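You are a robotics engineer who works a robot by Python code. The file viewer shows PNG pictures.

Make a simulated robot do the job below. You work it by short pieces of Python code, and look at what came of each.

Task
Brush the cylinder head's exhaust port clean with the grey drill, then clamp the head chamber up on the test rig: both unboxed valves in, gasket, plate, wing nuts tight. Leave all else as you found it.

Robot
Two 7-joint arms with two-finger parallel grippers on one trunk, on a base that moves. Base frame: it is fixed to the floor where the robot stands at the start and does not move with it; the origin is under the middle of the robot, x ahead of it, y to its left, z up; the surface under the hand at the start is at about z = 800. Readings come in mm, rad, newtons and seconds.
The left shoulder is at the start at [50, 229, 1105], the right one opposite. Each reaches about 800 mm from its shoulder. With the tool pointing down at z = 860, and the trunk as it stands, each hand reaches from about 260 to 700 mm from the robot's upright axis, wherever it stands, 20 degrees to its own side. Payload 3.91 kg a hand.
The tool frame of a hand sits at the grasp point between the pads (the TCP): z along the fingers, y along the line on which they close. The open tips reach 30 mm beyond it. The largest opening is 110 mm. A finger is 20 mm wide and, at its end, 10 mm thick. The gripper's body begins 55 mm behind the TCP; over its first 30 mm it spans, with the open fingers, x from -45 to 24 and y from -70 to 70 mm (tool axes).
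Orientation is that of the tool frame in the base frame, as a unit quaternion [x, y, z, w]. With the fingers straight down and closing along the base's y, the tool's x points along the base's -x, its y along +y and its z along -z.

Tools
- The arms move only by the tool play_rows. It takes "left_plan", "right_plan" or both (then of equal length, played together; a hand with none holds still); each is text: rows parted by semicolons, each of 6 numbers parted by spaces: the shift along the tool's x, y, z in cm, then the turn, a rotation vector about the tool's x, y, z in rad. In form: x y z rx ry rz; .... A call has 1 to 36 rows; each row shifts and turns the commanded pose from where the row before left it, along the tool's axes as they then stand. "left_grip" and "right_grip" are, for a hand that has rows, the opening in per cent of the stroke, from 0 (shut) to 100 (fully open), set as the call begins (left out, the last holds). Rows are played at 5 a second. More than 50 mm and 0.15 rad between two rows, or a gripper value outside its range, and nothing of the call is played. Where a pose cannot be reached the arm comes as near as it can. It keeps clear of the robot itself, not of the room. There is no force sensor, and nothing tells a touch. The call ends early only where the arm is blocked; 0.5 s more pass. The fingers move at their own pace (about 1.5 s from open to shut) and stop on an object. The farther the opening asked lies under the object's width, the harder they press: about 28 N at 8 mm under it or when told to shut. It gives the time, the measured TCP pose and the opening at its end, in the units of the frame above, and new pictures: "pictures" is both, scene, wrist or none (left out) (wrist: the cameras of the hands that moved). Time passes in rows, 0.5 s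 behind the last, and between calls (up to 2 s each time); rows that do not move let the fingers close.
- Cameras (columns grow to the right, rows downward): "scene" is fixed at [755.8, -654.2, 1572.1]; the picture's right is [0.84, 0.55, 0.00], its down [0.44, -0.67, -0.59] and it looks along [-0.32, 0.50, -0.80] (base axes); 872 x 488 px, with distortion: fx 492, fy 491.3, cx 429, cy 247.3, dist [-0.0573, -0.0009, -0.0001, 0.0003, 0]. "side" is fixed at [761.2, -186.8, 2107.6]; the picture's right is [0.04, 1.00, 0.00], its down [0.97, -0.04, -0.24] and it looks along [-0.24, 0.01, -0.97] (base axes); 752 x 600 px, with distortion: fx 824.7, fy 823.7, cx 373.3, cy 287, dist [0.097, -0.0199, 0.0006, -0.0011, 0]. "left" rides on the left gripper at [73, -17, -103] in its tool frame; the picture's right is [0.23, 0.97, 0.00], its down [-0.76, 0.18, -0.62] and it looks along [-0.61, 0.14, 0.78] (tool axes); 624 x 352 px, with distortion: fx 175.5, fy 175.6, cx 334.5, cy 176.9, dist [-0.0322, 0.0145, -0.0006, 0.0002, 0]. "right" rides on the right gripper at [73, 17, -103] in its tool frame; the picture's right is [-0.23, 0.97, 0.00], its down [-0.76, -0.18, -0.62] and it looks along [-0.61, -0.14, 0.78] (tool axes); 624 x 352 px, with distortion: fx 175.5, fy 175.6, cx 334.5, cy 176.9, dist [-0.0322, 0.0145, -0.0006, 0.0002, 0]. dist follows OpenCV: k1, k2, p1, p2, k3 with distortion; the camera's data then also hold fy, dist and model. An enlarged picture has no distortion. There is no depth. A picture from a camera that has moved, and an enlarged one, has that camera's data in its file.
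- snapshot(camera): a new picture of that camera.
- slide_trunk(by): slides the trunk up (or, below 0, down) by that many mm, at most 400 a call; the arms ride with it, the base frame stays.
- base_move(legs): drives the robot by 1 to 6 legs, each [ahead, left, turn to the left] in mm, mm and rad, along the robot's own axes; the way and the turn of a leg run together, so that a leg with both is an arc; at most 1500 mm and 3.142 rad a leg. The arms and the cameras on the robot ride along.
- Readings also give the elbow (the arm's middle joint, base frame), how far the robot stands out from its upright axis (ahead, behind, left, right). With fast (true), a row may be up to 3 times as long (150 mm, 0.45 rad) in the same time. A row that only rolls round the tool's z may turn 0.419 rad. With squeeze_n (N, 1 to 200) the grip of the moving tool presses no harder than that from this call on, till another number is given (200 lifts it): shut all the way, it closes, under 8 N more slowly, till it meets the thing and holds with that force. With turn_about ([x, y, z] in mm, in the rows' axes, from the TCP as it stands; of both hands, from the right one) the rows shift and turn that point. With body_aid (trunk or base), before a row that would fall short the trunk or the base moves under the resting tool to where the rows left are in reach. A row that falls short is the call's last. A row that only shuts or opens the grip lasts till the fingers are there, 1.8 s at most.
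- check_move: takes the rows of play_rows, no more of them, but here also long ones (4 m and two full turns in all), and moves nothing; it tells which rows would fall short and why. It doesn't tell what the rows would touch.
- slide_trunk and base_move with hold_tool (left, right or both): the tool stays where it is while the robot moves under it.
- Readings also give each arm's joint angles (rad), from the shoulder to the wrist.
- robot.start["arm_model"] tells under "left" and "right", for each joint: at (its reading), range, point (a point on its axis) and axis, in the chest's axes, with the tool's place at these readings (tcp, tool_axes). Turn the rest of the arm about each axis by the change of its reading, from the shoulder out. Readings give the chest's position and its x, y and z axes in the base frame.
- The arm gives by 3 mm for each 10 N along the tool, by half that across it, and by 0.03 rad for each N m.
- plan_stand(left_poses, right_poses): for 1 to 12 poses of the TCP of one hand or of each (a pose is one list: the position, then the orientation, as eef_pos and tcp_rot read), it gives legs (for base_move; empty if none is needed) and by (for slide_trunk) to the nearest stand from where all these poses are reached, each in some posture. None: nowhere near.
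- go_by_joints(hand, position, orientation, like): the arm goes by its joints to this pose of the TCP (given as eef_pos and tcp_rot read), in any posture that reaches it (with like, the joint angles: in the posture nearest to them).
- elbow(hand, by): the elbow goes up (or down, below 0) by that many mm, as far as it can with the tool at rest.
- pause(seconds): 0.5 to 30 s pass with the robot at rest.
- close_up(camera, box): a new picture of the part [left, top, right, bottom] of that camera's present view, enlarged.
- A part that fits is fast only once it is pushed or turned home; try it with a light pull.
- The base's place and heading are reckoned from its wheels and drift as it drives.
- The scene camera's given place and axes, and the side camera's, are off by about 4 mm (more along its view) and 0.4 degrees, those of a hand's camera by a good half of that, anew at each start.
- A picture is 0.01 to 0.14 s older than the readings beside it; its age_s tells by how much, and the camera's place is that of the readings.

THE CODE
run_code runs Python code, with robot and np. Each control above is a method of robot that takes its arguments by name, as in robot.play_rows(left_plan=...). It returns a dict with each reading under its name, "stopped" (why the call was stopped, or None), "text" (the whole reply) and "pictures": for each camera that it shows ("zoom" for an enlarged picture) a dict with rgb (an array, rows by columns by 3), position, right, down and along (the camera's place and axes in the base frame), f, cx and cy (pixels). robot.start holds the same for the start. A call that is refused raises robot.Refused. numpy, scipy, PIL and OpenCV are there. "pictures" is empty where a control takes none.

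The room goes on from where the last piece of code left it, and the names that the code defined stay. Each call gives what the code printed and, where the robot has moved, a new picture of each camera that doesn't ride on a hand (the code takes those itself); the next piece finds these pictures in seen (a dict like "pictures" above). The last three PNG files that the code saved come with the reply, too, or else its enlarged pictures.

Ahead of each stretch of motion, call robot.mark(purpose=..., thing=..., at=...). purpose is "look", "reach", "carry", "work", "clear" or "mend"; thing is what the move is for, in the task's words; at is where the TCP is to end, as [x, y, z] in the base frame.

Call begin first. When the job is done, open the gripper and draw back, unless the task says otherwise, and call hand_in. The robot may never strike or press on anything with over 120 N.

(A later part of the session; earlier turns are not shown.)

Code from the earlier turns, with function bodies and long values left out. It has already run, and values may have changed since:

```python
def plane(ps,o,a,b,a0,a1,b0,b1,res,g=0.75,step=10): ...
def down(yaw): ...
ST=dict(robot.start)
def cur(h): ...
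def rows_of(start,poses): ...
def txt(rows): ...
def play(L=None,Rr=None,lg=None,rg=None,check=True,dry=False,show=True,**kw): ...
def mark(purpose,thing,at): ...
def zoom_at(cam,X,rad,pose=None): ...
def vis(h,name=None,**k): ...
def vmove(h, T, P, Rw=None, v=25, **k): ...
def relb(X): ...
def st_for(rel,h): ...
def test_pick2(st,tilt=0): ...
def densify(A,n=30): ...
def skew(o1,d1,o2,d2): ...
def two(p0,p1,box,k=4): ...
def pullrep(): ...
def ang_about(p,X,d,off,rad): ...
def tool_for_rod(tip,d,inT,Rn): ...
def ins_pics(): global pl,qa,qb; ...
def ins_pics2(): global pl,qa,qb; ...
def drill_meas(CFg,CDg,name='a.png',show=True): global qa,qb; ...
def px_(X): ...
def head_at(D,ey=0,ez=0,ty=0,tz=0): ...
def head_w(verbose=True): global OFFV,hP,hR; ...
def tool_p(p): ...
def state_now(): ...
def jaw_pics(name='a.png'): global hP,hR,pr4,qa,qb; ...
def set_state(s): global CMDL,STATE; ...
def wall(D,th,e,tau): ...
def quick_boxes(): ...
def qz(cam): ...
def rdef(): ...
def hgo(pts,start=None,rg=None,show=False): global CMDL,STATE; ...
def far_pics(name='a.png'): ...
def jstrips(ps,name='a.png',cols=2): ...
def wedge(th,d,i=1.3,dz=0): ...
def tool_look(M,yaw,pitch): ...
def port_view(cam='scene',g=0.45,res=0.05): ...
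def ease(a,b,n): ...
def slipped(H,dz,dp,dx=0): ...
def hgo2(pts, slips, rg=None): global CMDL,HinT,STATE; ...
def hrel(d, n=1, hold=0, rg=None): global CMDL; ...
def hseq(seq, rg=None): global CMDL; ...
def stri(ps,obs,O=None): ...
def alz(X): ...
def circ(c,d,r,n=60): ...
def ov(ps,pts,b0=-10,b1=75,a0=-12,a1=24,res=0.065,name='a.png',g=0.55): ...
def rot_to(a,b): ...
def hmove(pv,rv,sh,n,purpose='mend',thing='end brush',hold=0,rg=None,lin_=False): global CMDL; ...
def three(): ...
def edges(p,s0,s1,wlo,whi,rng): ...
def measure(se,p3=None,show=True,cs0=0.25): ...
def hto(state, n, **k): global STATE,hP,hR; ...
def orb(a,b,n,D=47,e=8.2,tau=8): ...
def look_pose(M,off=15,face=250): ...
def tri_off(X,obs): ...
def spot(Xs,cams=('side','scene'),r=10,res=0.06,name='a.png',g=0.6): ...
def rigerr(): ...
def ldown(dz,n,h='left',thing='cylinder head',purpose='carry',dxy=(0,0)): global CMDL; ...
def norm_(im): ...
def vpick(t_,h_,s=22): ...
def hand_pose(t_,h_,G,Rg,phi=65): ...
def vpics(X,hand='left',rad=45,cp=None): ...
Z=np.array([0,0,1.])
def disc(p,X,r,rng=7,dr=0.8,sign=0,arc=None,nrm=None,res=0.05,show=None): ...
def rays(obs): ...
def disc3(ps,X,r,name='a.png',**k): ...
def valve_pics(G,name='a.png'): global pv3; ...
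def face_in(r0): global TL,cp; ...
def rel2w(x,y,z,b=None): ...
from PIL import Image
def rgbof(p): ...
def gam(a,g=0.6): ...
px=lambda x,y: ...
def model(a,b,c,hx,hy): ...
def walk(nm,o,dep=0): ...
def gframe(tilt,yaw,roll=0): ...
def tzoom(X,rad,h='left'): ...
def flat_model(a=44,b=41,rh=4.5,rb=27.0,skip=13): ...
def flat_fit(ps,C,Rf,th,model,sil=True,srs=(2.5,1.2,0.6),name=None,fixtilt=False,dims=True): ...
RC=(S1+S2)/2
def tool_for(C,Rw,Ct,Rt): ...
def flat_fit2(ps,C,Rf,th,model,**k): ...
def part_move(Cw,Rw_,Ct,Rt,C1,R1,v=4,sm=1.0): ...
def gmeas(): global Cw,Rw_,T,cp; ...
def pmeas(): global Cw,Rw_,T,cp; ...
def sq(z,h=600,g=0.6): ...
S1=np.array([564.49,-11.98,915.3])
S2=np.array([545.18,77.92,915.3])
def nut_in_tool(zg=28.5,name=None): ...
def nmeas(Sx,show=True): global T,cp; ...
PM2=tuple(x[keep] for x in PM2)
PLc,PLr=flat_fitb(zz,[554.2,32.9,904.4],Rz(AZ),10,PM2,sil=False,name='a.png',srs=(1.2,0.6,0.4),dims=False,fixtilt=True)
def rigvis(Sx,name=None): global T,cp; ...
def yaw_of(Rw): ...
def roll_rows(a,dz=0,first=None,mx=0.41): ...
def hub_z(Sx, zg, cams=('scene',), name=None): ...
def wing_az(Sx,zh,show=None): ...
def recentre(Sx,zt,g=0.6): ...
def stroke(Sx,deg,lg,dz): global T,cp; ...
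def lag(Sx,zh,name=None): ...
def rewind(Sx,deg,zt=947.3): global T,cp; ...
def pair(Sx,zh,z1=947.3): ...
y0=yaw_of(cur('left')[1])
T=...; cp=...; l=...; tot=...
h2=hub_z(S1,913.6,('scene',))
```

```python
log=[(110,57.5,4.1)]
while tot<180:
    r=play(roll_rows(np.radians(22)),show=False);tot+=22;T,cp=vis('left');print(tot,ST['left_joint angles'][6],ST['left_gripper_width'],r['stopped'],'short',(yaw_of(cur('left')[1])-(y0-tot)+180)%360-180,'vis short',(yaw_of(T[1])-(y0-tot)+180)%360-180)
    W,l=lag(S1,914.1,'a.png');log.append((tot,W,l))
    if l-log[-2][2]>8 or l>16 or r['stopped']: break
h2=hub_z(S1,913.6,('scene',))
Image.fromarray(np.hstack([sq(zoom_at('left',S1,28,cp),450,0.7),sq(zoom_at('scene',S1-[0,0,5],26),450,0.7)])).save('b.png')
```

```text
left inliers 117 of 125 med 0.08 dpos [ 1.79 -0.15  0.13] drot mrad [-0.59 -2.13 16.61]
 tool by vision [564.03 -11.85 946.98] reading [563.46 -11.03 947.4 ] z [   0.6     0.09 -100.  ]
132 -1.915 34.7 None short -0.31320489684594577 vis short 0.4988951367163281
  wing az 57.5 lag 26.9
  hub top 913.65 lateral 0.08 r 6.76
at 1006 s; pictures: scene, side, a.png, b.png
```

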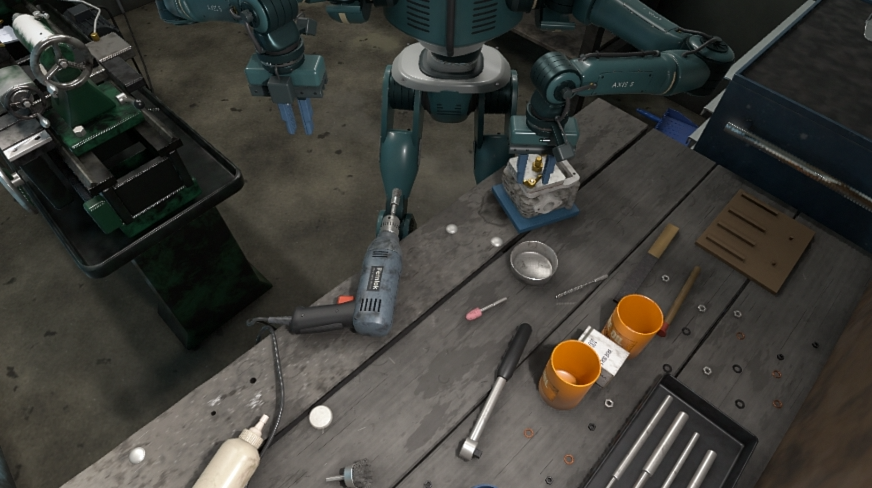

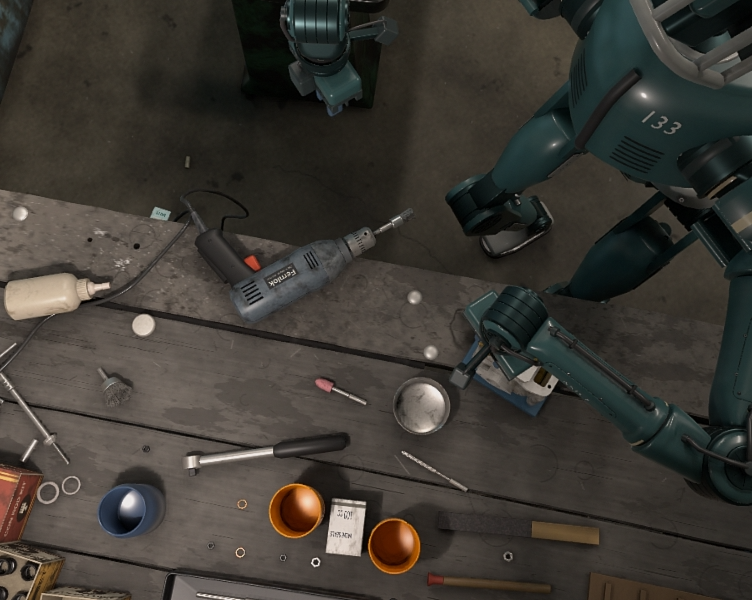

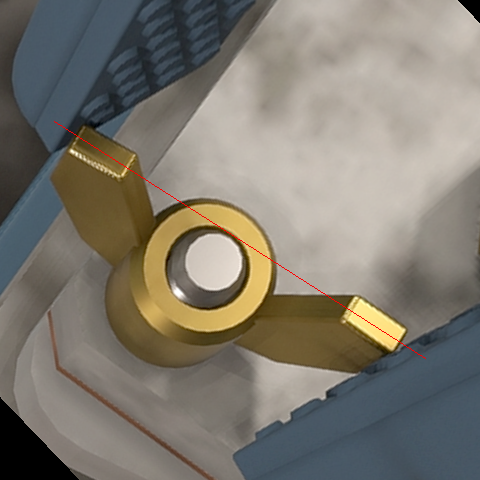

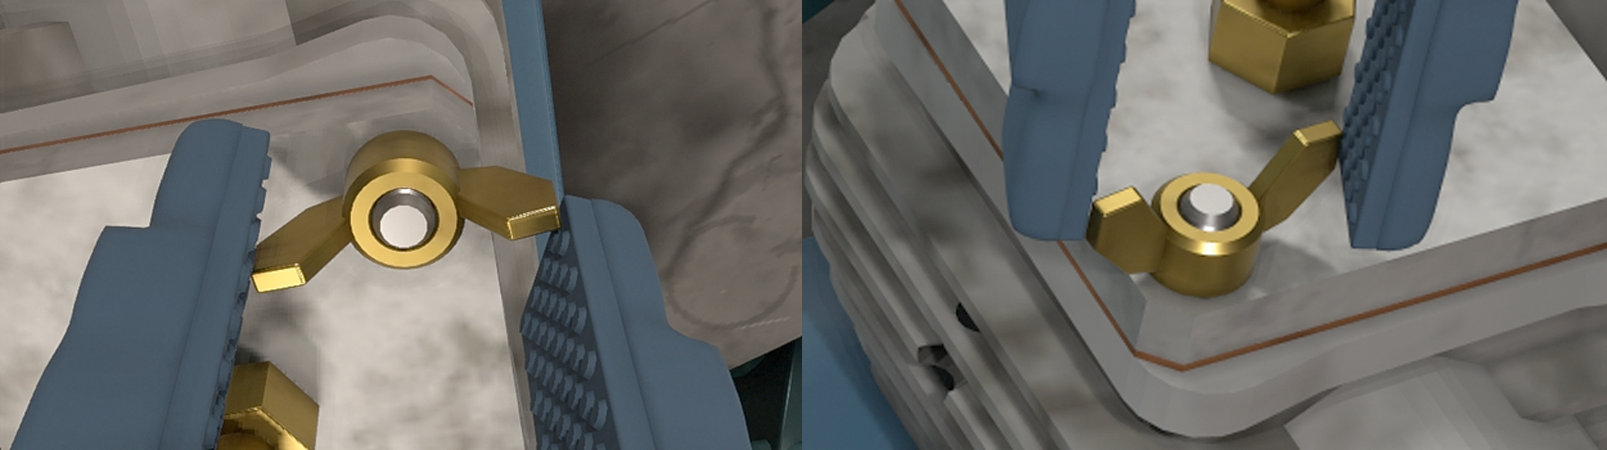

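```python
def tq_state(Sx,ycmd,name=None):
    global T,cp
    T,cp=vis('left');W=wing_az(Sx,914.1,name);sh=(yaw_of(cur('left')[1])-ycmd+180)%360-180;psi=(W-90-yaw_of(T[1])+90)%180-90
    print('  wing %.1f psi %.1f short %.2f deg (%.2f Nm) w %.1f tool-stud'%(W,psi,sh,sh/1.72,ST['left_gripper_width']),(T[0]-Sx).round(1));return W,psi,sh
rewind(S1,82,947.0);ycmd=y0-tot+82
print('short',(yaw_of(cur('left')[1])-ycmd+180)%360-180)
Rw=cur('left')[1];d=Rw.T@np.r_[(S1-T[0])[:2]*0.7,-4.0]/10
r=play([np.zeros(6),np.r_[d,0,0,np.radians(5)],np.r_[0,0,0,0,0,np.radians(6)],np.r_[0,0,0,0,0,np.radians(3)]],lg=26,show=False);ycmd-=14
W,psi,sh=tq_state(S1,ycmd,'a.png')
Image.fromarray(np.hstack([sq(zoom_at('left',S1,28,cp),450,0.7),sq(zoom_at('scene',S1-[0,0,5],26),450,0.7)])).save('b.png')
```

```text
left inliers 48 of 62 med 0.14 dpos [ 1.72  0.57 -0.47] drot mrad [ 0.35 -0.86 -1.85]
 tool by vision [565.2  -11.3  947.62] reading [563.22  -9.94 947.4 ] z [   0.07   -0.07 -100.  ]
  rewound: tool-stud [ 0.71  0.68 32.32] q7 -0.482 None
short -0.060871349612284575
left inliers 72 of 85 med 0.09 dpos [ 2.2  -0.44 -0.15] drot mrad [ 2.12 -0.72  8.79]
 tool by vision [564.73 -12.04 943.16] reading [562.97 -11.25 942.5 ] z [   0.67    0.11 -100.  ]
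  wing 57.5 psi -41.3 short 0.33 deg (0.19 Nm) w 27.0 tool-stud [ 0.2 -0.1 27.9]
at 1009 s; pictures: scene, side, a.png, b.png
```

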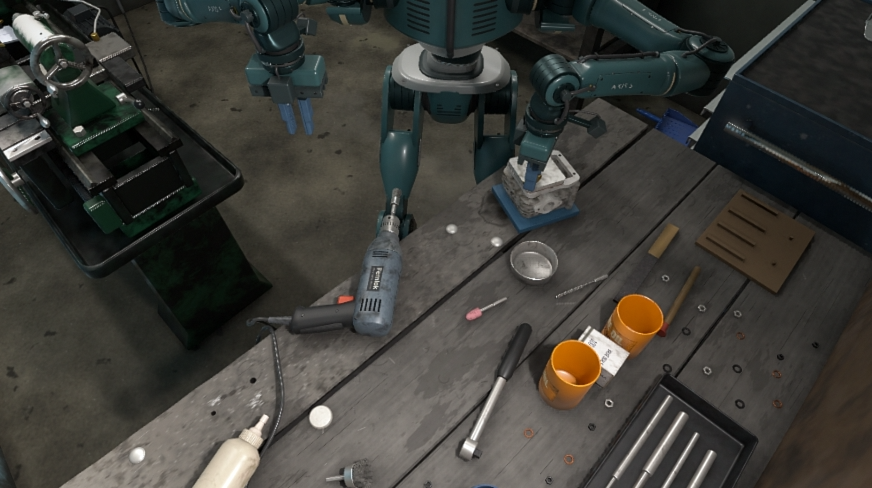

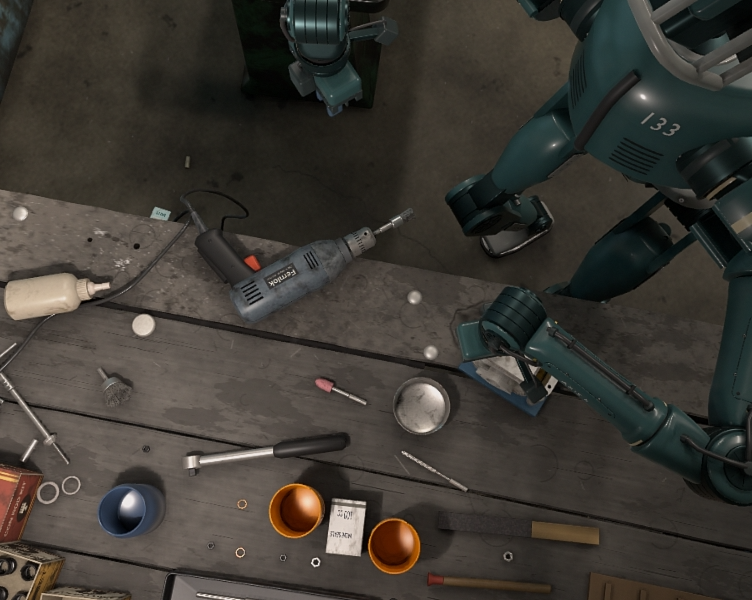

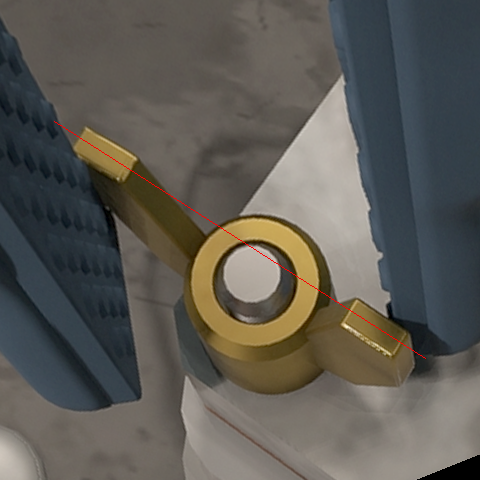

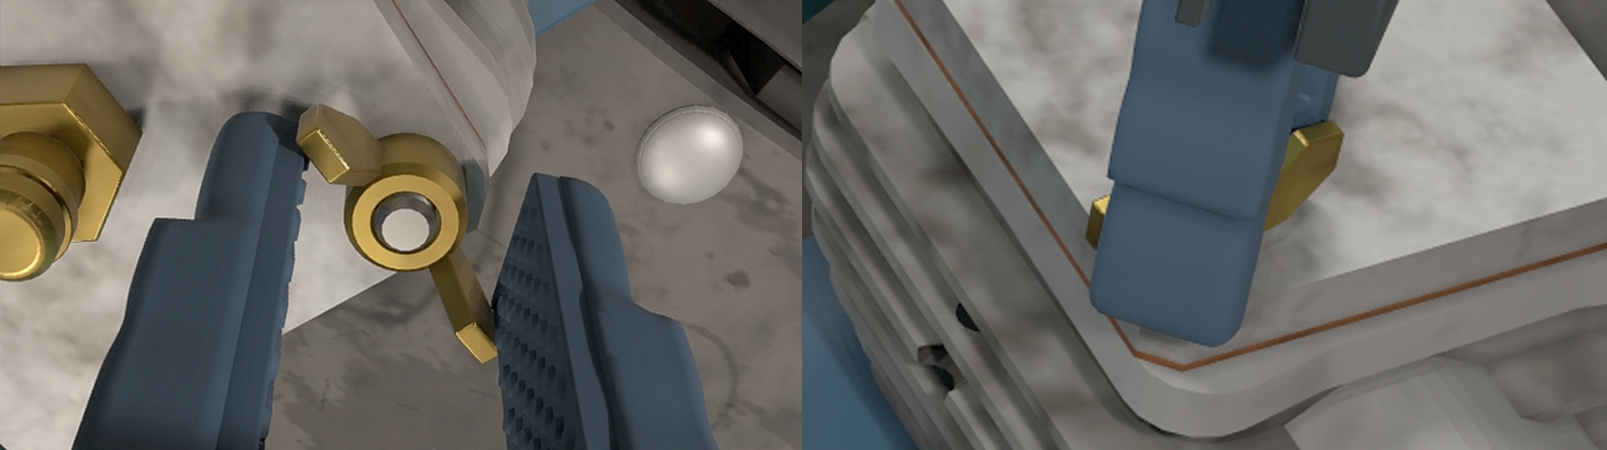

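```python
r=play([np.zeros(6),np.r_[0,0,0,0,0,np.radians(2.5)]],lg=17,show=False,check=False);ycmd-=2.5
Wp=W;W,psi,sh=tq_state(S1,ycmd,'a.png')
Image.fromarray(np.hstack([sq(zoom_at('left',S1,28,cp),450,0.7),sq(zoom_at('scene',S1-[0,0,5],26),450,0.7)])).save('b.png')
```

```text
left inliers 83 of 89 med 0.08 dpos [1.48 0.56 0.02] drot mrad [ 1.98  1.53 10.15]
 tool by vision [564.27 -12.61 943.12] reading [562.48 -11.67 942.4 ] z [   0.66    0.14 -100.  ]
  wing 46.0 psi -50.5 short 0.30 deg (0.18 Nm) w 19.6 tool-stud [-0.2 -0.6 27.8]
at 1010 s; pictures: scene, side, a.png, b.png
```

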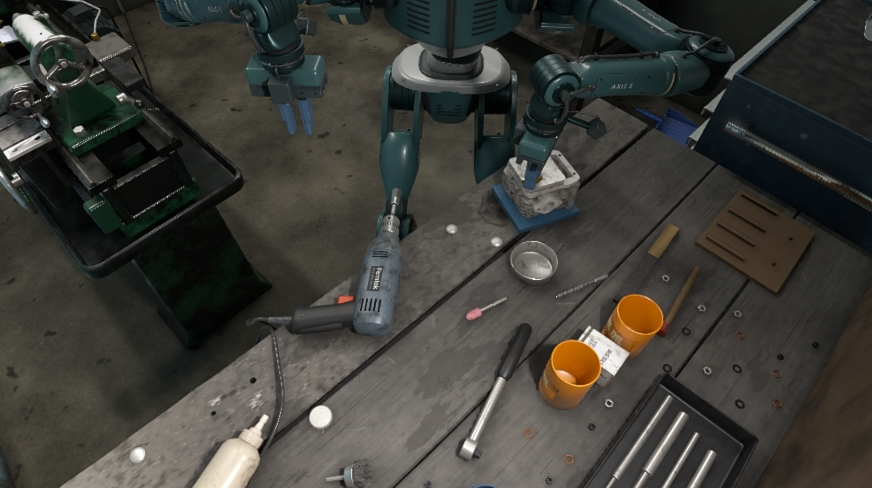

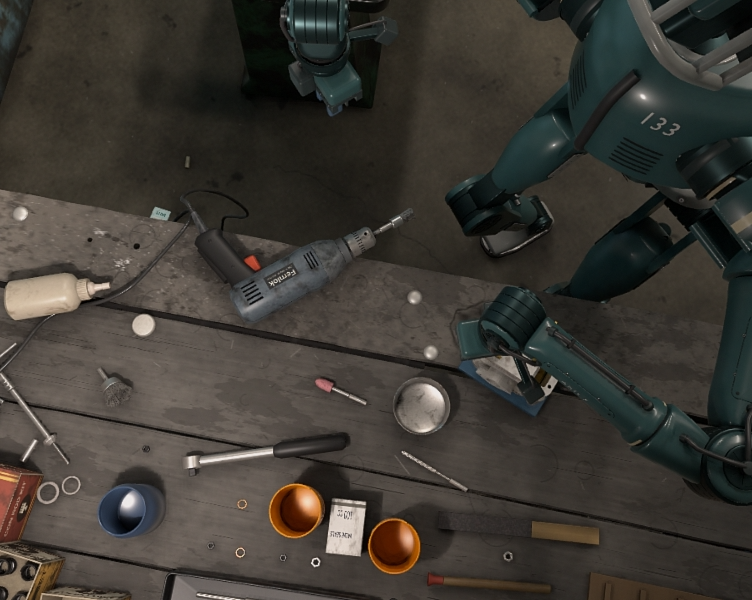

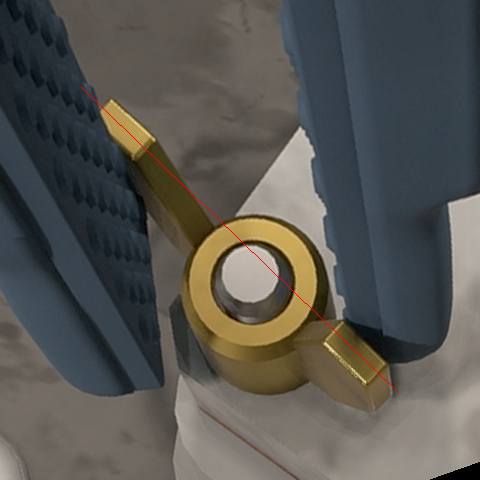

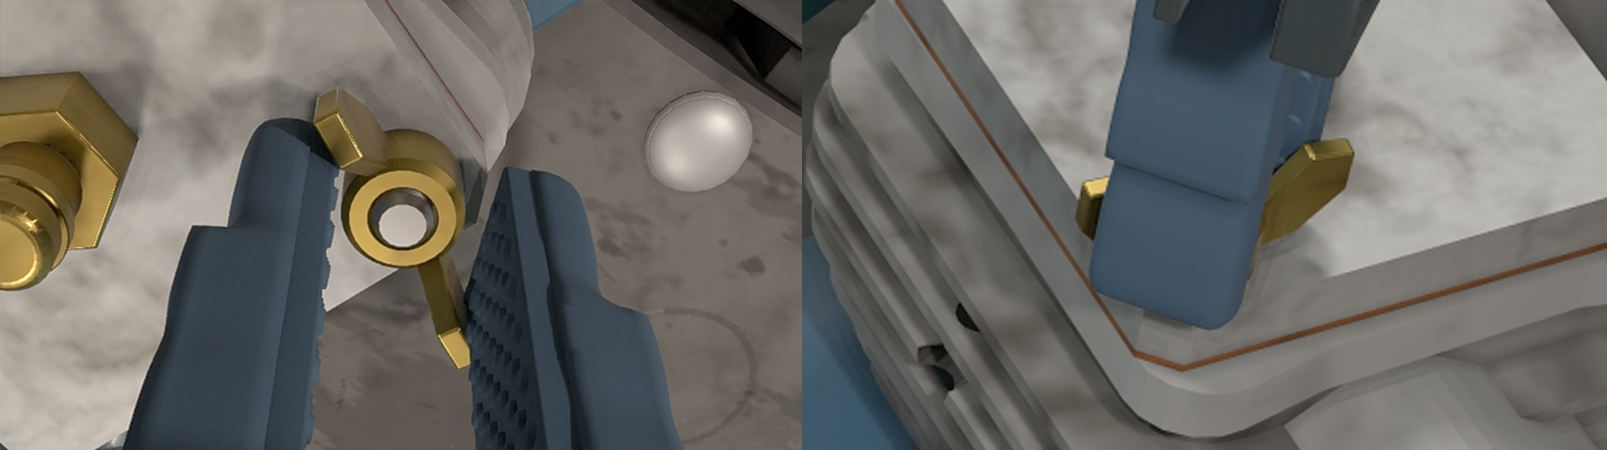

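```python
r=play([np.r_[0,0,0.3,0,0,np.radians(4)],np.r_[0,0,0,0,0,np.radians(4)]],show=False,check=False);ycmd-=8
W,psi,sh=tq_state(S1,ycmd,'a.png');logT=[(W,sh,ST['left_gripper_width'])]
for i in range(4):
    if sh>1.2 or r['stopped']: break
    r=play([np.r_[0,0,0,0,0,np.radians(5)]]*2,lg=8,show=False,check=False);ycmd-=10
    Wp=W;W,psi,sh=tq_state(S1,ycmd,'a.png');logT.append((W,sh,ST['left_gripper_width']))
    if (Wp-W)%180<6 or (Wp-W)%180>170: break
Image.fromarray(np.hstack([sq(zoom_at('left',S1,28,cp),450,0.7),sq(zoom_at('scene',S1-[0,0,5],26),450,0.7)])).save('b.png')
```

```text
left inliers 91 of 100 med 0.06 dpos [1.25 1.29 0.82] drot mrad [-0.21 -3.4  11.23]
 tool by vision [564.26 -12.58 943.06] reading [562.48 -11.67 942.4 ] z [   0.66   -0.07 -100.  ]
  wing 37.5 psi -51.3 short 0.62 deg (0.36 Nm) w 19.7 tool-stud [-0.2 -0.6 27.8]
left inliers 108 of 114 med 0.07 dpos [ 1.81  0.14 -0.13] drot mrad [-0.74  0.92  9.82]
 tool by vision [564.13 -12.39 942.58] reading [562.67 -11.46 943.  ] z [   0.65   -0.06 -100.  ]
  wing 21.0 psi -57.6 short 0.51 deg (0.30 Nm) w 15.8 tool-stud [-0.4 -0.4 27.3]
left inliers 101 of 103 med 0.09 dpos [ 2.22  1.28 -0.25] drot mrad [-0.02 -1.45  6.76]
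 tool by vision [564.   -12.27 942.55] reading [562.67 -11.26 943.  ] z [   0.66   -0.15 -100.  ]
  wing 11.0 psi -57.9 short 0.75 deg (0.44 Nm) w 15.8 tool-stud [-0.5 -0.3 27.3]
left inliers 117 of 125 med 0.08 dpos [1.76 0.03 0.16] drot mrad [ 0.16 -1.21  8.74]
 tool by vision [563.97 -12.24 942.51] reading [562.66 -11.16 943.  ] z [   0.59   -0.15 -100.  ]
  wing 1.5 psi -57.4 short 1.05 deg (0.61 Nm) w 15.8 tool-stud [-0.5 -0.3 27.2]
left inliers 129 of 135 med 0.08 dpos [1.29 0.84 0.97] drot mrad [ 0.94 -1.92 12.8 ]
 tool by vision [563.78 -12.24 942.5 ] reading [562.66 -11.06 943.  ] z [   0.66   -0.11 -100.  ]
  wing 172.0 psi -56.9 short 0.71 deg (0.41 Nm) w 15.8 tool-stud [-0.7 -0.3 27.2]
at 1014 s; pictures: scene, side, a.png, b.png
```

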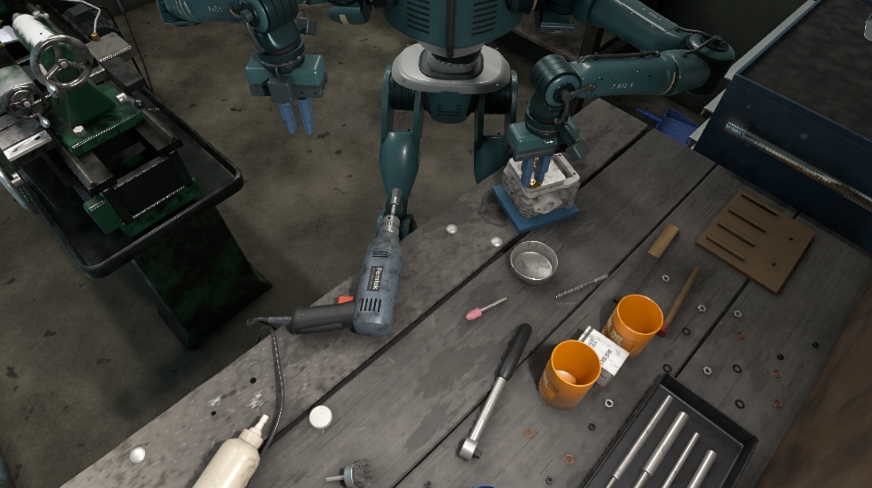

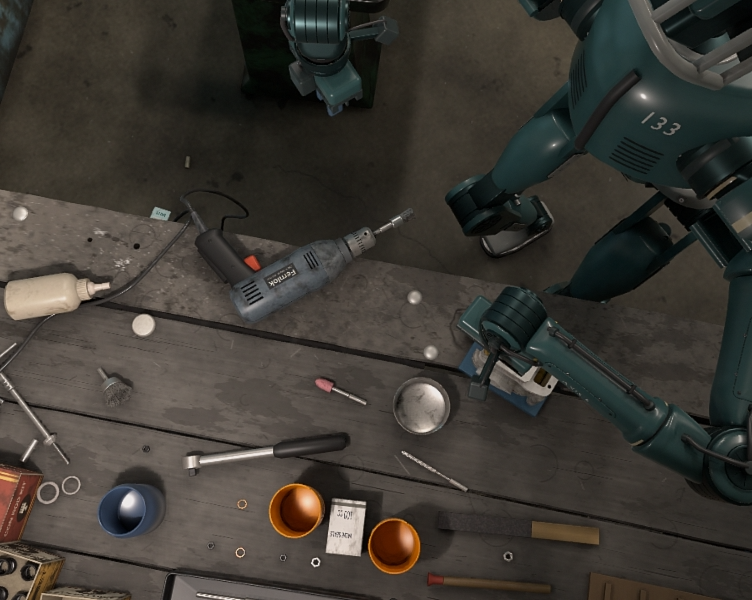

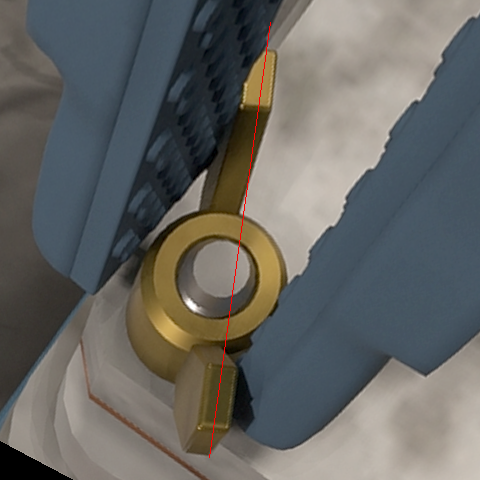

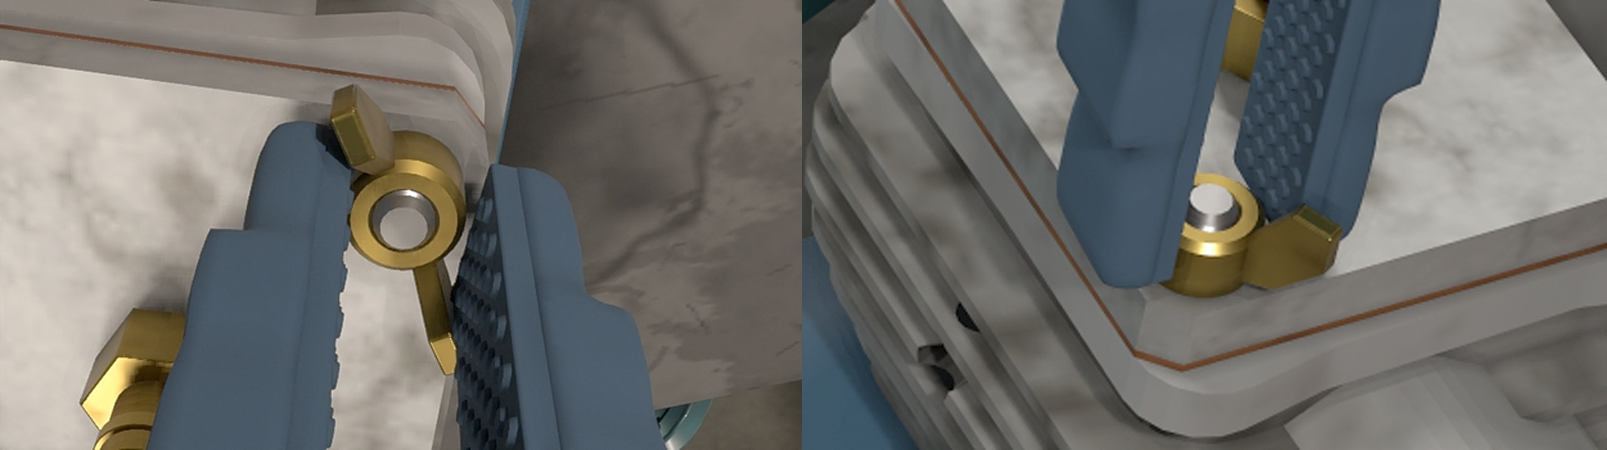

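```python
def tighten(Sx,step=14,nmax=6):
    global ycmd,W,psi,sh,r
    for i in range(nmax):
        room=np.degrees(ST['left_joint angles'][6]+2.88)
        if room<6: print('  wrist at its end');break
        a=min(step,room)
        r=play([np.r_[0,0,0,0,0,np.radians(a/2)]]*2,show=False,check=False);ycmd-=a
        Wp=W;W,psi,sh=tq_state(Sx,ycmd,'a.png');logT.append((W,round(sh,2),ST['left_gripper_width']));mv=(Wp-W+90)%180-90
        if sh>2.0 or r['stopped'] or ST['left_gripper_width']>18 or mv<0.55*a: print('  resisting; nut moved',mv,'of',a,r['stopped']);break
    Image.fromarray(np.hstack([sq(zoom_at('left',Sx,28,cp),450,0.7),sq(zoom_at('scene',Sx-[0,0,5],26),450,0.7)])).save('b.png')
tighten(S1);print(ST['left_joint angles'])
```

```text
left inliers 129 of 134 med 0.09 dpos [0.45 0.08 0.37] drot mrad [-1.2  -1.12  4.13]
 tool by vision [563.79 -12.12 942.47] reading [562.76 -10.96 942.9 ] z [   0.61   -0.14 -100.  ]
  wing 158.0 psi -56.9 short 0.91 deg (0.53 Nm) w 15.8 tool-stud [-0.7 -0.1 27.2]
left inliers 127 of 131 med 0.08 dpos [ 0.95 -0.59  0.65] drot mrad [-0.96 -1.74 13.72]
 tool by vision [563.58 -12.03 942.45] reading [562.06 -11.18 942.2 ] z [   0.53   -0.12 -100.  ]
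  wing 149.0 psi -53.0 short 1.67 deg (0.97 Nm) w 17.8 tool-stud [-0.9 -0.  27.1]
left inliers 92 of 98 med 0.10 dpos [1.92 0.11 0.9 ] drot mrad [ 0.06 -0.34  6.19]
 tool by vision [564.57 -12.71 942.11] reading [564.47 -11.4  942.5 ] z [   0.34   -0.57 -100.  ]
  wing 148.5 psi -40.9 short 3.51 deg (2.04 Nm) w 25.7 tool-stud [ 0.1 -0.7 26.8]
  resisting; nut moved 0.5 of 14 None
[1.454, 0.815, -1.395, 2.037, 1.534, -1.686, -2.276]
at 1016 s; pictures: scene, side, a.png, b.png
```

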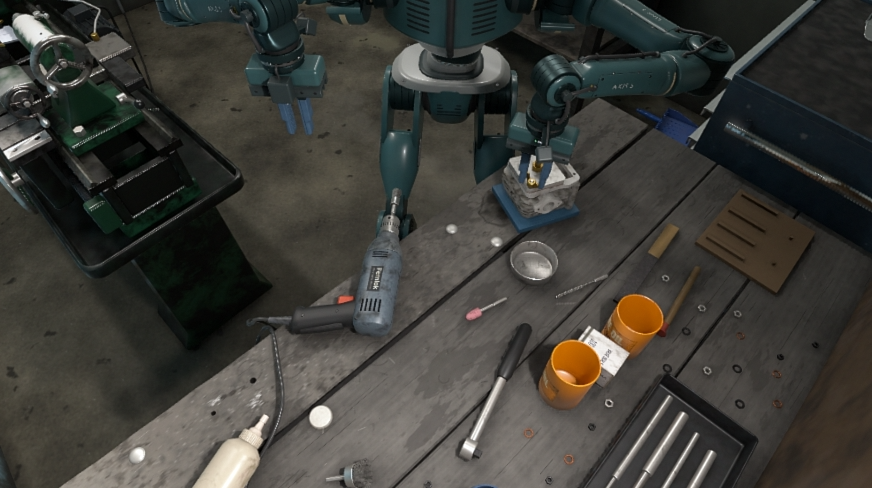

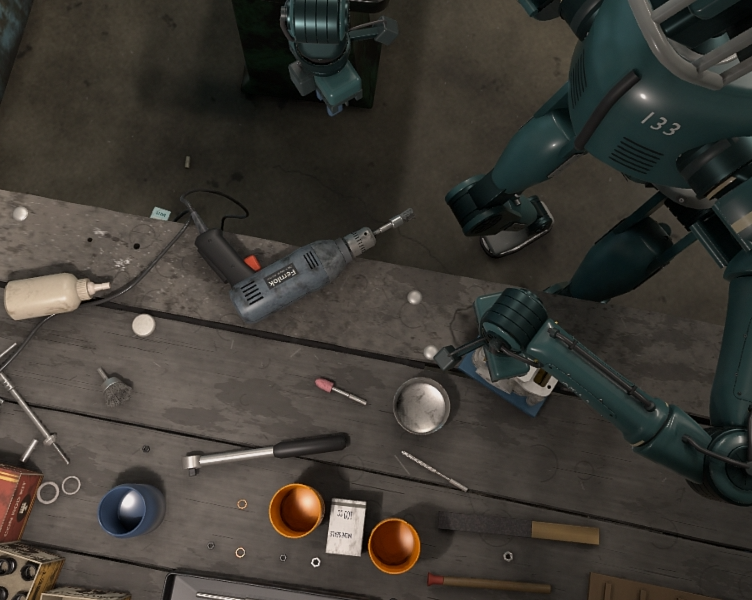

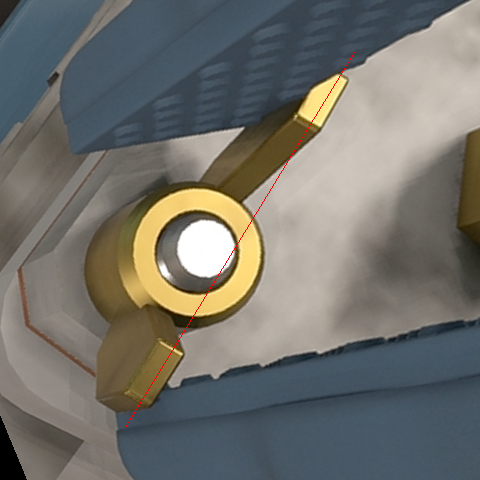

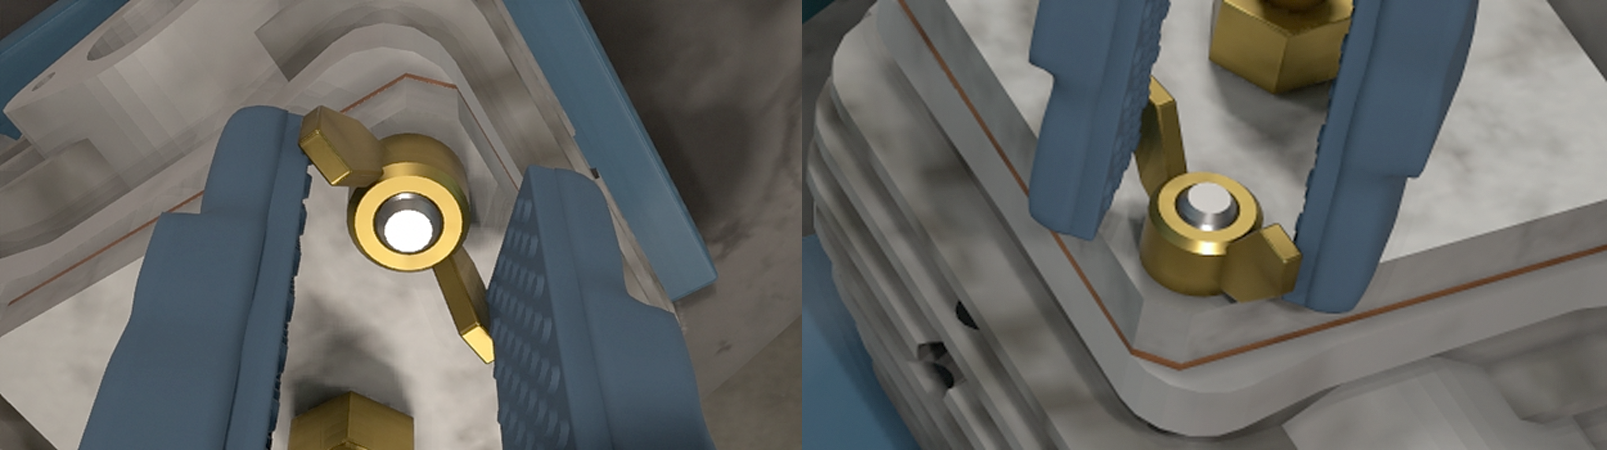

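```python
W1=W;ys=ycmd%360;print(ys)
Ps=np.r_[S1[:2]+[0.1,0.2],939.9];Ye=313.5;Pe=np.r_[S2[:2],958.0]
n=26;poses=[]
for k in range(1,n+1):
    f=k/n;s_=np.clip((k-4)/(n-8),0,1);s_=s_*s_*(3-2*s_)
    zz_=np.interp(k,[0,1,5,8,17,22,n],[939.9,940.5,968,975,975,968,958])
    poses.append((np.r_[Ps[:2]+(Pe-Ps)[:2]*s_,zz_],down(ys+(Ye-ys)*f)))
L=rows_of((Ps,down(ys)),poses);print(np.abs(np.array(L)[:,5]).max(),robot.check_move(left_plan=txt(L))['text'])
mark('reach','wing nut',np.r_[S2[:2],941])
r=play(L,lg=30,check=False)
T,cp=vis('left');print('tool-stud',T[0]-S2);ycmd=Ye
W=wing_az(S2,914.1,'a.png');print(W,'psi',(W-90-yaw_of(T[1])+90)%180-90,'short',(yaw_of(cur('left')[1])-ycmd+180)%360-180)
Image.fromarray(np.hstack([sq(zoom_at('scene',RC-[0,0,5],55),550,0.75),sq(zoom_at('side',RC,65),550,0.75)])).save('b.png')
```

```text
95.60478613781362
0.1462688040858611 every row is in reach
t 1021.7 stopped: None
  left [543.88  78.77 957.5 ] yaw -46.8 z [   0.71    0.14 -100.  ] w 29.7 q [ 1.5   1.01 -1.41  2.38  1.61 -1.68  1.61]
  right [ 216.67 -228.82 1059.2 ] yaw -60.6 z [  -0.35    0.2  -100.  ] w 18.4 q [ 1.79  0.95 -1.44  1.89  1.79 -1.82  0.97]
left inliers 161 of 170 med 0.10 dpos [ 1.01 -0.14  0.64] drot mrad [1.31 1.81 0.21]
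 tool by vision [544.01  77.88 957.67] reading [543.88  78.77 957.5 ] z [   0.69    0.25 -100.  ]
tool-stud [-1.17 -0.04 42.37]
153.5 psi -69.86085836887375 short -0.2737509809209655
at 1022 s; pictures: scene, side, a.png, b.png
```

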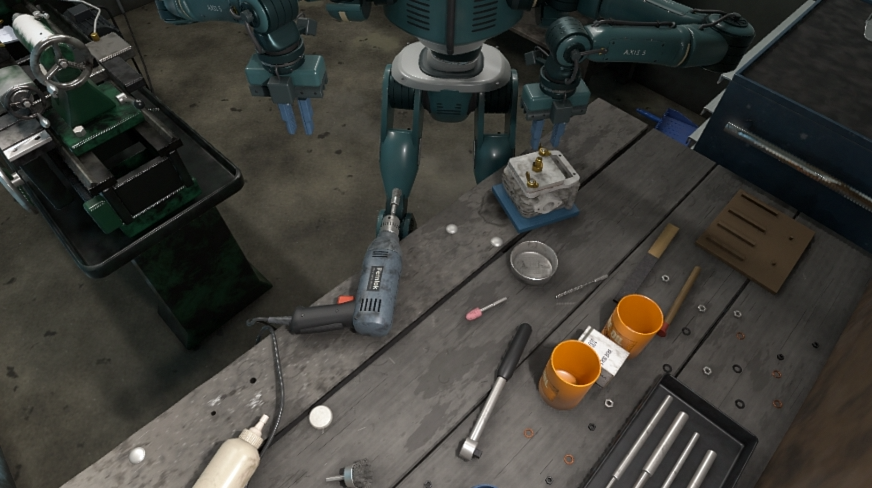

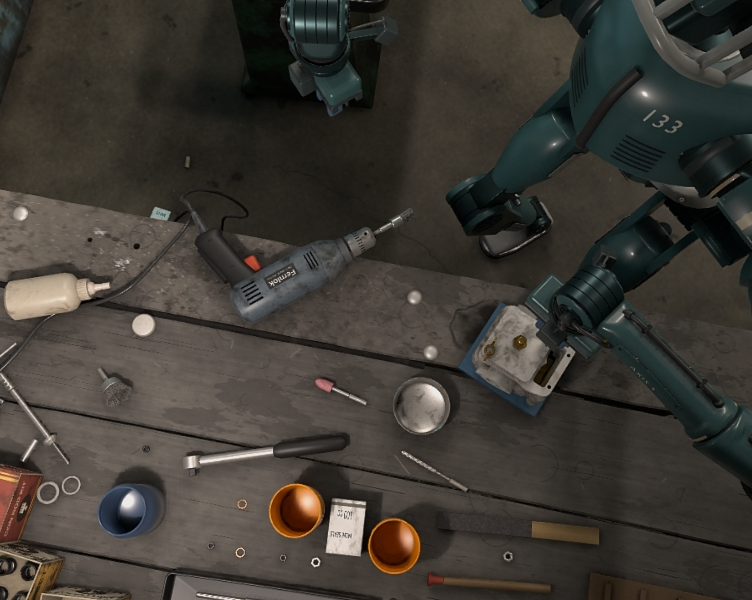

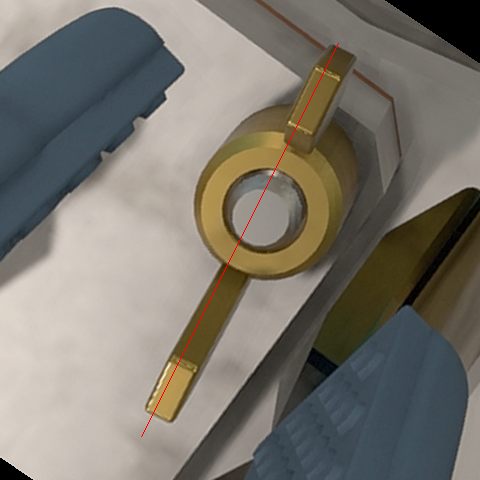

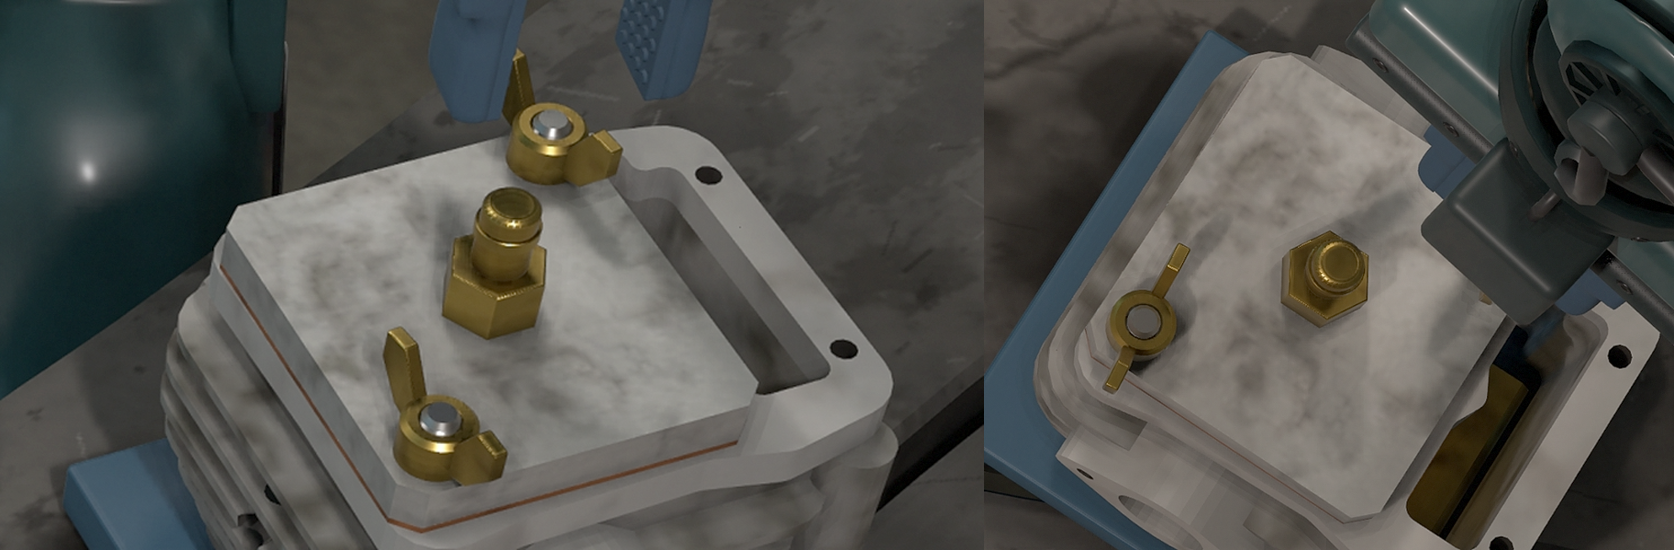

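```python
r=play(vmove('left',T,np.r_[S2[:2]-[0.4,0],940.6],T[1],v=8,sm=1),check=False,show=False)
T,cp=vis('left');print('tool-stud',T[0]-S2);assert np.linalg.norm((T[0]-S2)[:2])<1.8 and T[0][2]<942.5
mark('work','wing nut',np.r_[S2[:2],940.6])
r=play([np.zeros(6)]+[np.r_[0,0,0,0,0,np.radians(a)] for a in(10,16,18,18,16,12)],lg=8,show=False,check=False);ycmd-=90
W,psi,sh=tq_state(S2,ycmd,'a.png');logT=[(W,round(sh,2),ST['left_gripper_width'])]
if sh<1.5 and ST['left_gripper_width']<17.5: tighten(S2,12,6)
print(logT)
```

```text
left inliers 149 of 157 med 0.10 dpos [0.46 1.17 1.22] drot mrad [0.45 2.01 2.78]
 tool by vision [545.16  77.52 941.41] reading [544.93  77.2  940.7 ] z [   0.75    0.19 -100.  ]
tool-stud [-0.02 -0.4  26.11]
left inliers 31 of 41 med 0.18 dpos [ 0.32 -0.79  0.66] drot mrad [1.96 1.26 6.88]
 tool by vision [545.99  78.05 941.12] reading [544.38  78.88 940.7 ] z [  -0.14   -0.15 -100.  ]
  wing 76.5 psi -57.9 short 0.59 deg (0.35 Nm) w 15.1 tool-stud [ 0.8  0.1 25.8]
left inliers 45 of 57 med 0.15 dpos [0.1  0.65 0.9 ] drot mrad [ 1.54 -0.31 14.07]
 tool by vision [546.02  78.15 941.07] reading [544.27  78.98 940.7 ] z [  -0.13   -0.   -100.  ]
  wing 65.0 psi -57.8 short 0.52 deg (0.30 Nm) w 15.1 tool-stud [ 0.8  0.2 25.8]
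left inliers 54 of 64 med 0.10 dpos [ 1.78 -0.37 -0.26] drot mrad [ 0.03 -1.76  8.94]
 tool by vision [546.01  77.91 941.01] reading [544.27  78.98 940.7 ] z [  -0.06    0.2  -100.  ]
  wing 53.5 psi -57.1 short 0.70 deg (0.41 Nm) w 15.2 tool-stud [ 0.8 -0.  25.7]
left inliers 86 of 93 med 0.07 dpos [ 1.02  0.5  -0.35] drot mrad [ 0.62 -1.01  3.87]
 tool by vision [545.89  77.89 941.01] reading [544.17  79.08 940.7 ] z [   0.2     0.01 -100.  ]
  wing 40.5 psi -57.8 short 0.58 deg (0.34 Nm) w 15.5 tool-stud [ 0.7 -0.  25.7]
left inliers 87 of 91 med 0.06 dpos [ 0.27 -0.86  0.08] drot mrad [-1.17  0.19 15.96]
 tool by vision [546.06  77.68 940.98] reading [544.17  78.98 940.7 ] z [  -0.23    0.51 -100.  ]
  wing 29.0 psi -58.1 short 0.78 deg (0.45 Nm) w 15.5 tool-stud [ 0.9 -0.2 25.7]
left inliers 96 of 101 med 0.07 dpos [ 0.65 -0.49  0.58] drot mrad [2.31 0.34 4.23]
 tool by vision [545.86  77.63 940.98] reading [544.07  79.07 940.7 ] z [   0.13    0.16 -100.  ]
  wing 23.5 psi -52.0 short 1.84 deg (1.07 Nm) w 18.8 tool-stud [ 0.7 -0.3 25.7]
  resisting; nut moved 5.5 of 12 None
[(np.float64(76.5), np.float64(0.59), 15.1), (np.float64(65.0), np.float64(0.52), 15.1), (np.float64(53.5), np.float64(0.7), 15.2), (np.float64(40.5), np.float64(0.58), 15.5), (np.float64(29.000000000000004), np.float64(0.78), 15.5), (np.float64(23.5), np.float64(1.84), 18.8)]
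at 1029 s; pictures: scene, side, a.png, b.png
```

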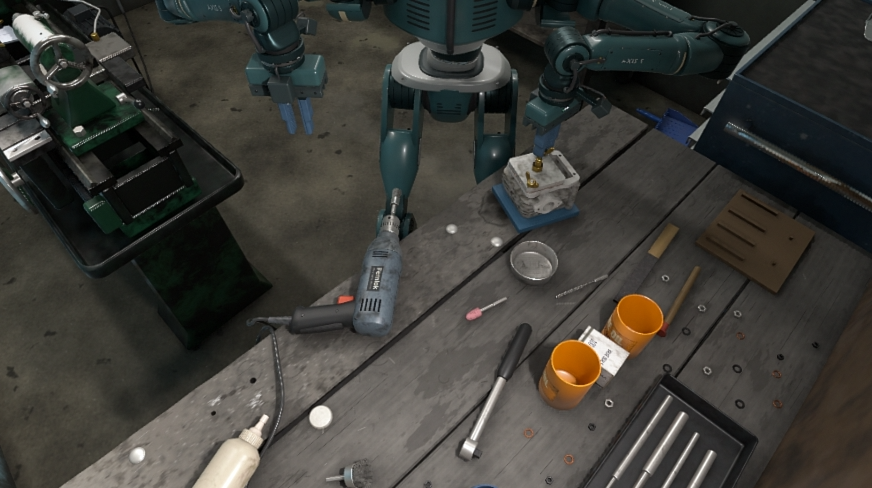

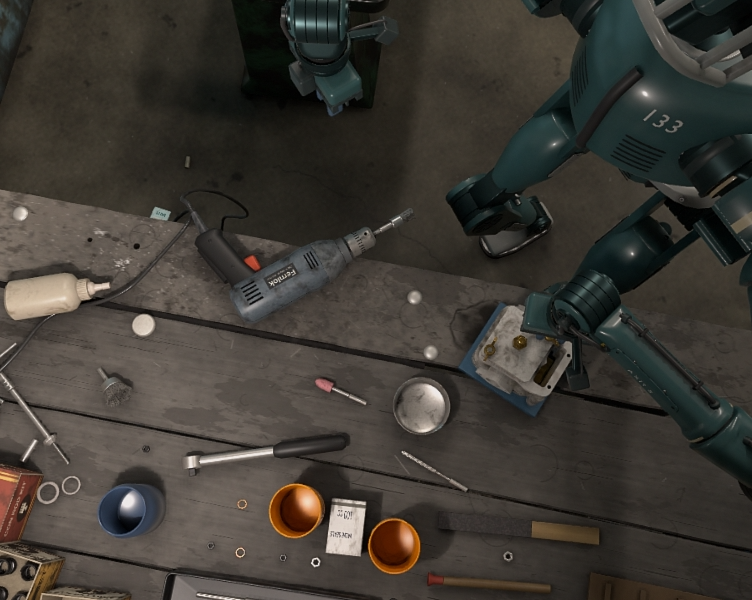

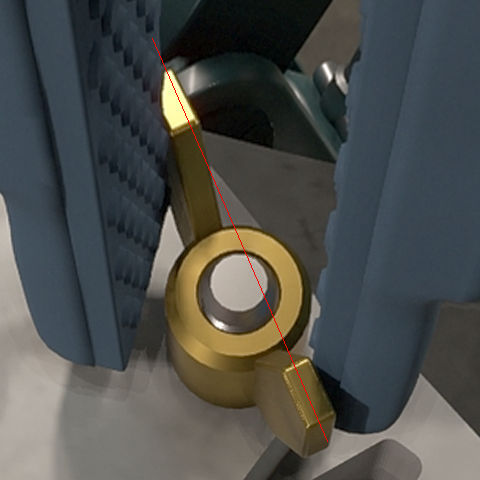

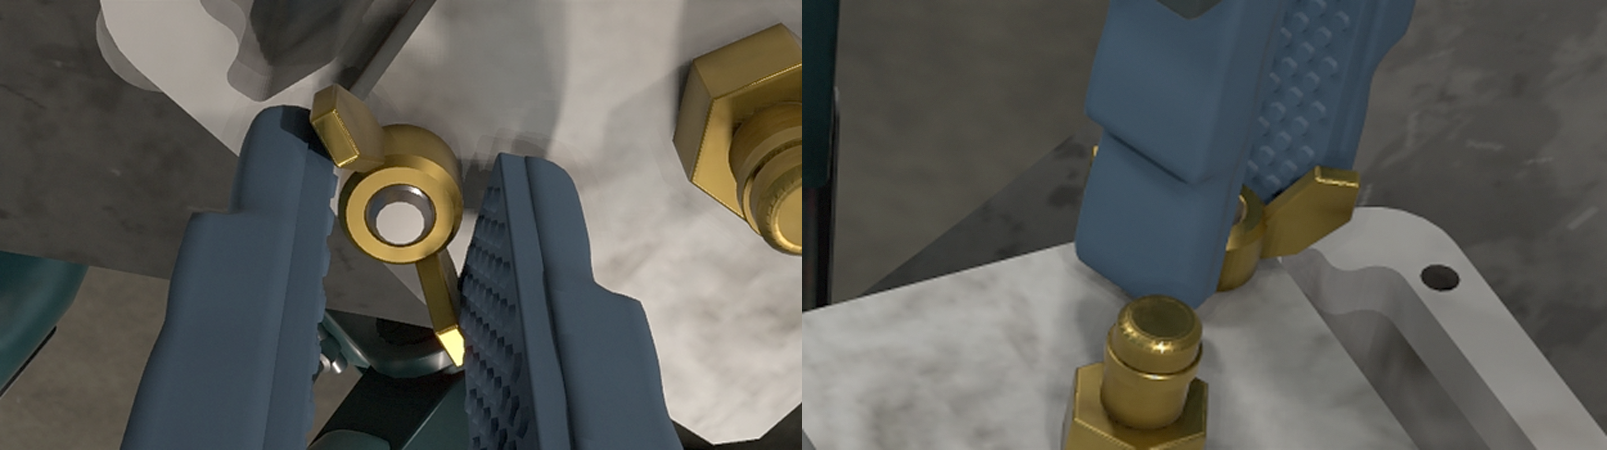

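```python
r=play([np.r_[0,0,0,0,0,np.radians(4)]]*2,show=False,check=False);ycmd-=8
W,psi,sh=tq_state(S2,ycmd,'a.png');print(ST['left_joint angles'],ycmd)
hA=hub_z(S1,913.65,('scene',))
zz=[zoom_at('side',RC-[0,0,10],62),zoom_at('scene',RC-[0,0,10],56)]
_=flat_fitb(zz,PLc,PLr,10,PM2,sil=False,srs=(1.2,0.6,0.4),dims=False,name='b.png')
```

```text
left inliers 91 of 93 med 0.07 dpos [ 1.53 -0.91  0.69] drot mrad [3.01 1.96 6.58]
 tool by vision [546.79  77.59 940.93] reading [544.35  79.58 939.5 ] z [  -0.1     0.63 -100.  ]
  wing 23.0 psi -45.5 short 2.74 deg (1.59 Nm) w 22.6 tool-stud [ 1.6 -0.3 25.6]
[1.398, 1.019, -1.37, 2.377, 1.548, -1.676, -1.112] 155.5
  hub top 911.32 lateral 1.41 r 6.82
flat [555.14  32.73 903.7 ] n [  0.01   0.28 100.  ] x az -37.61 dk [-0. -0.  0.  0.] n [72, 76] med 0.049
at 1030 s; pictures: scene, side, a.png, b.png
```

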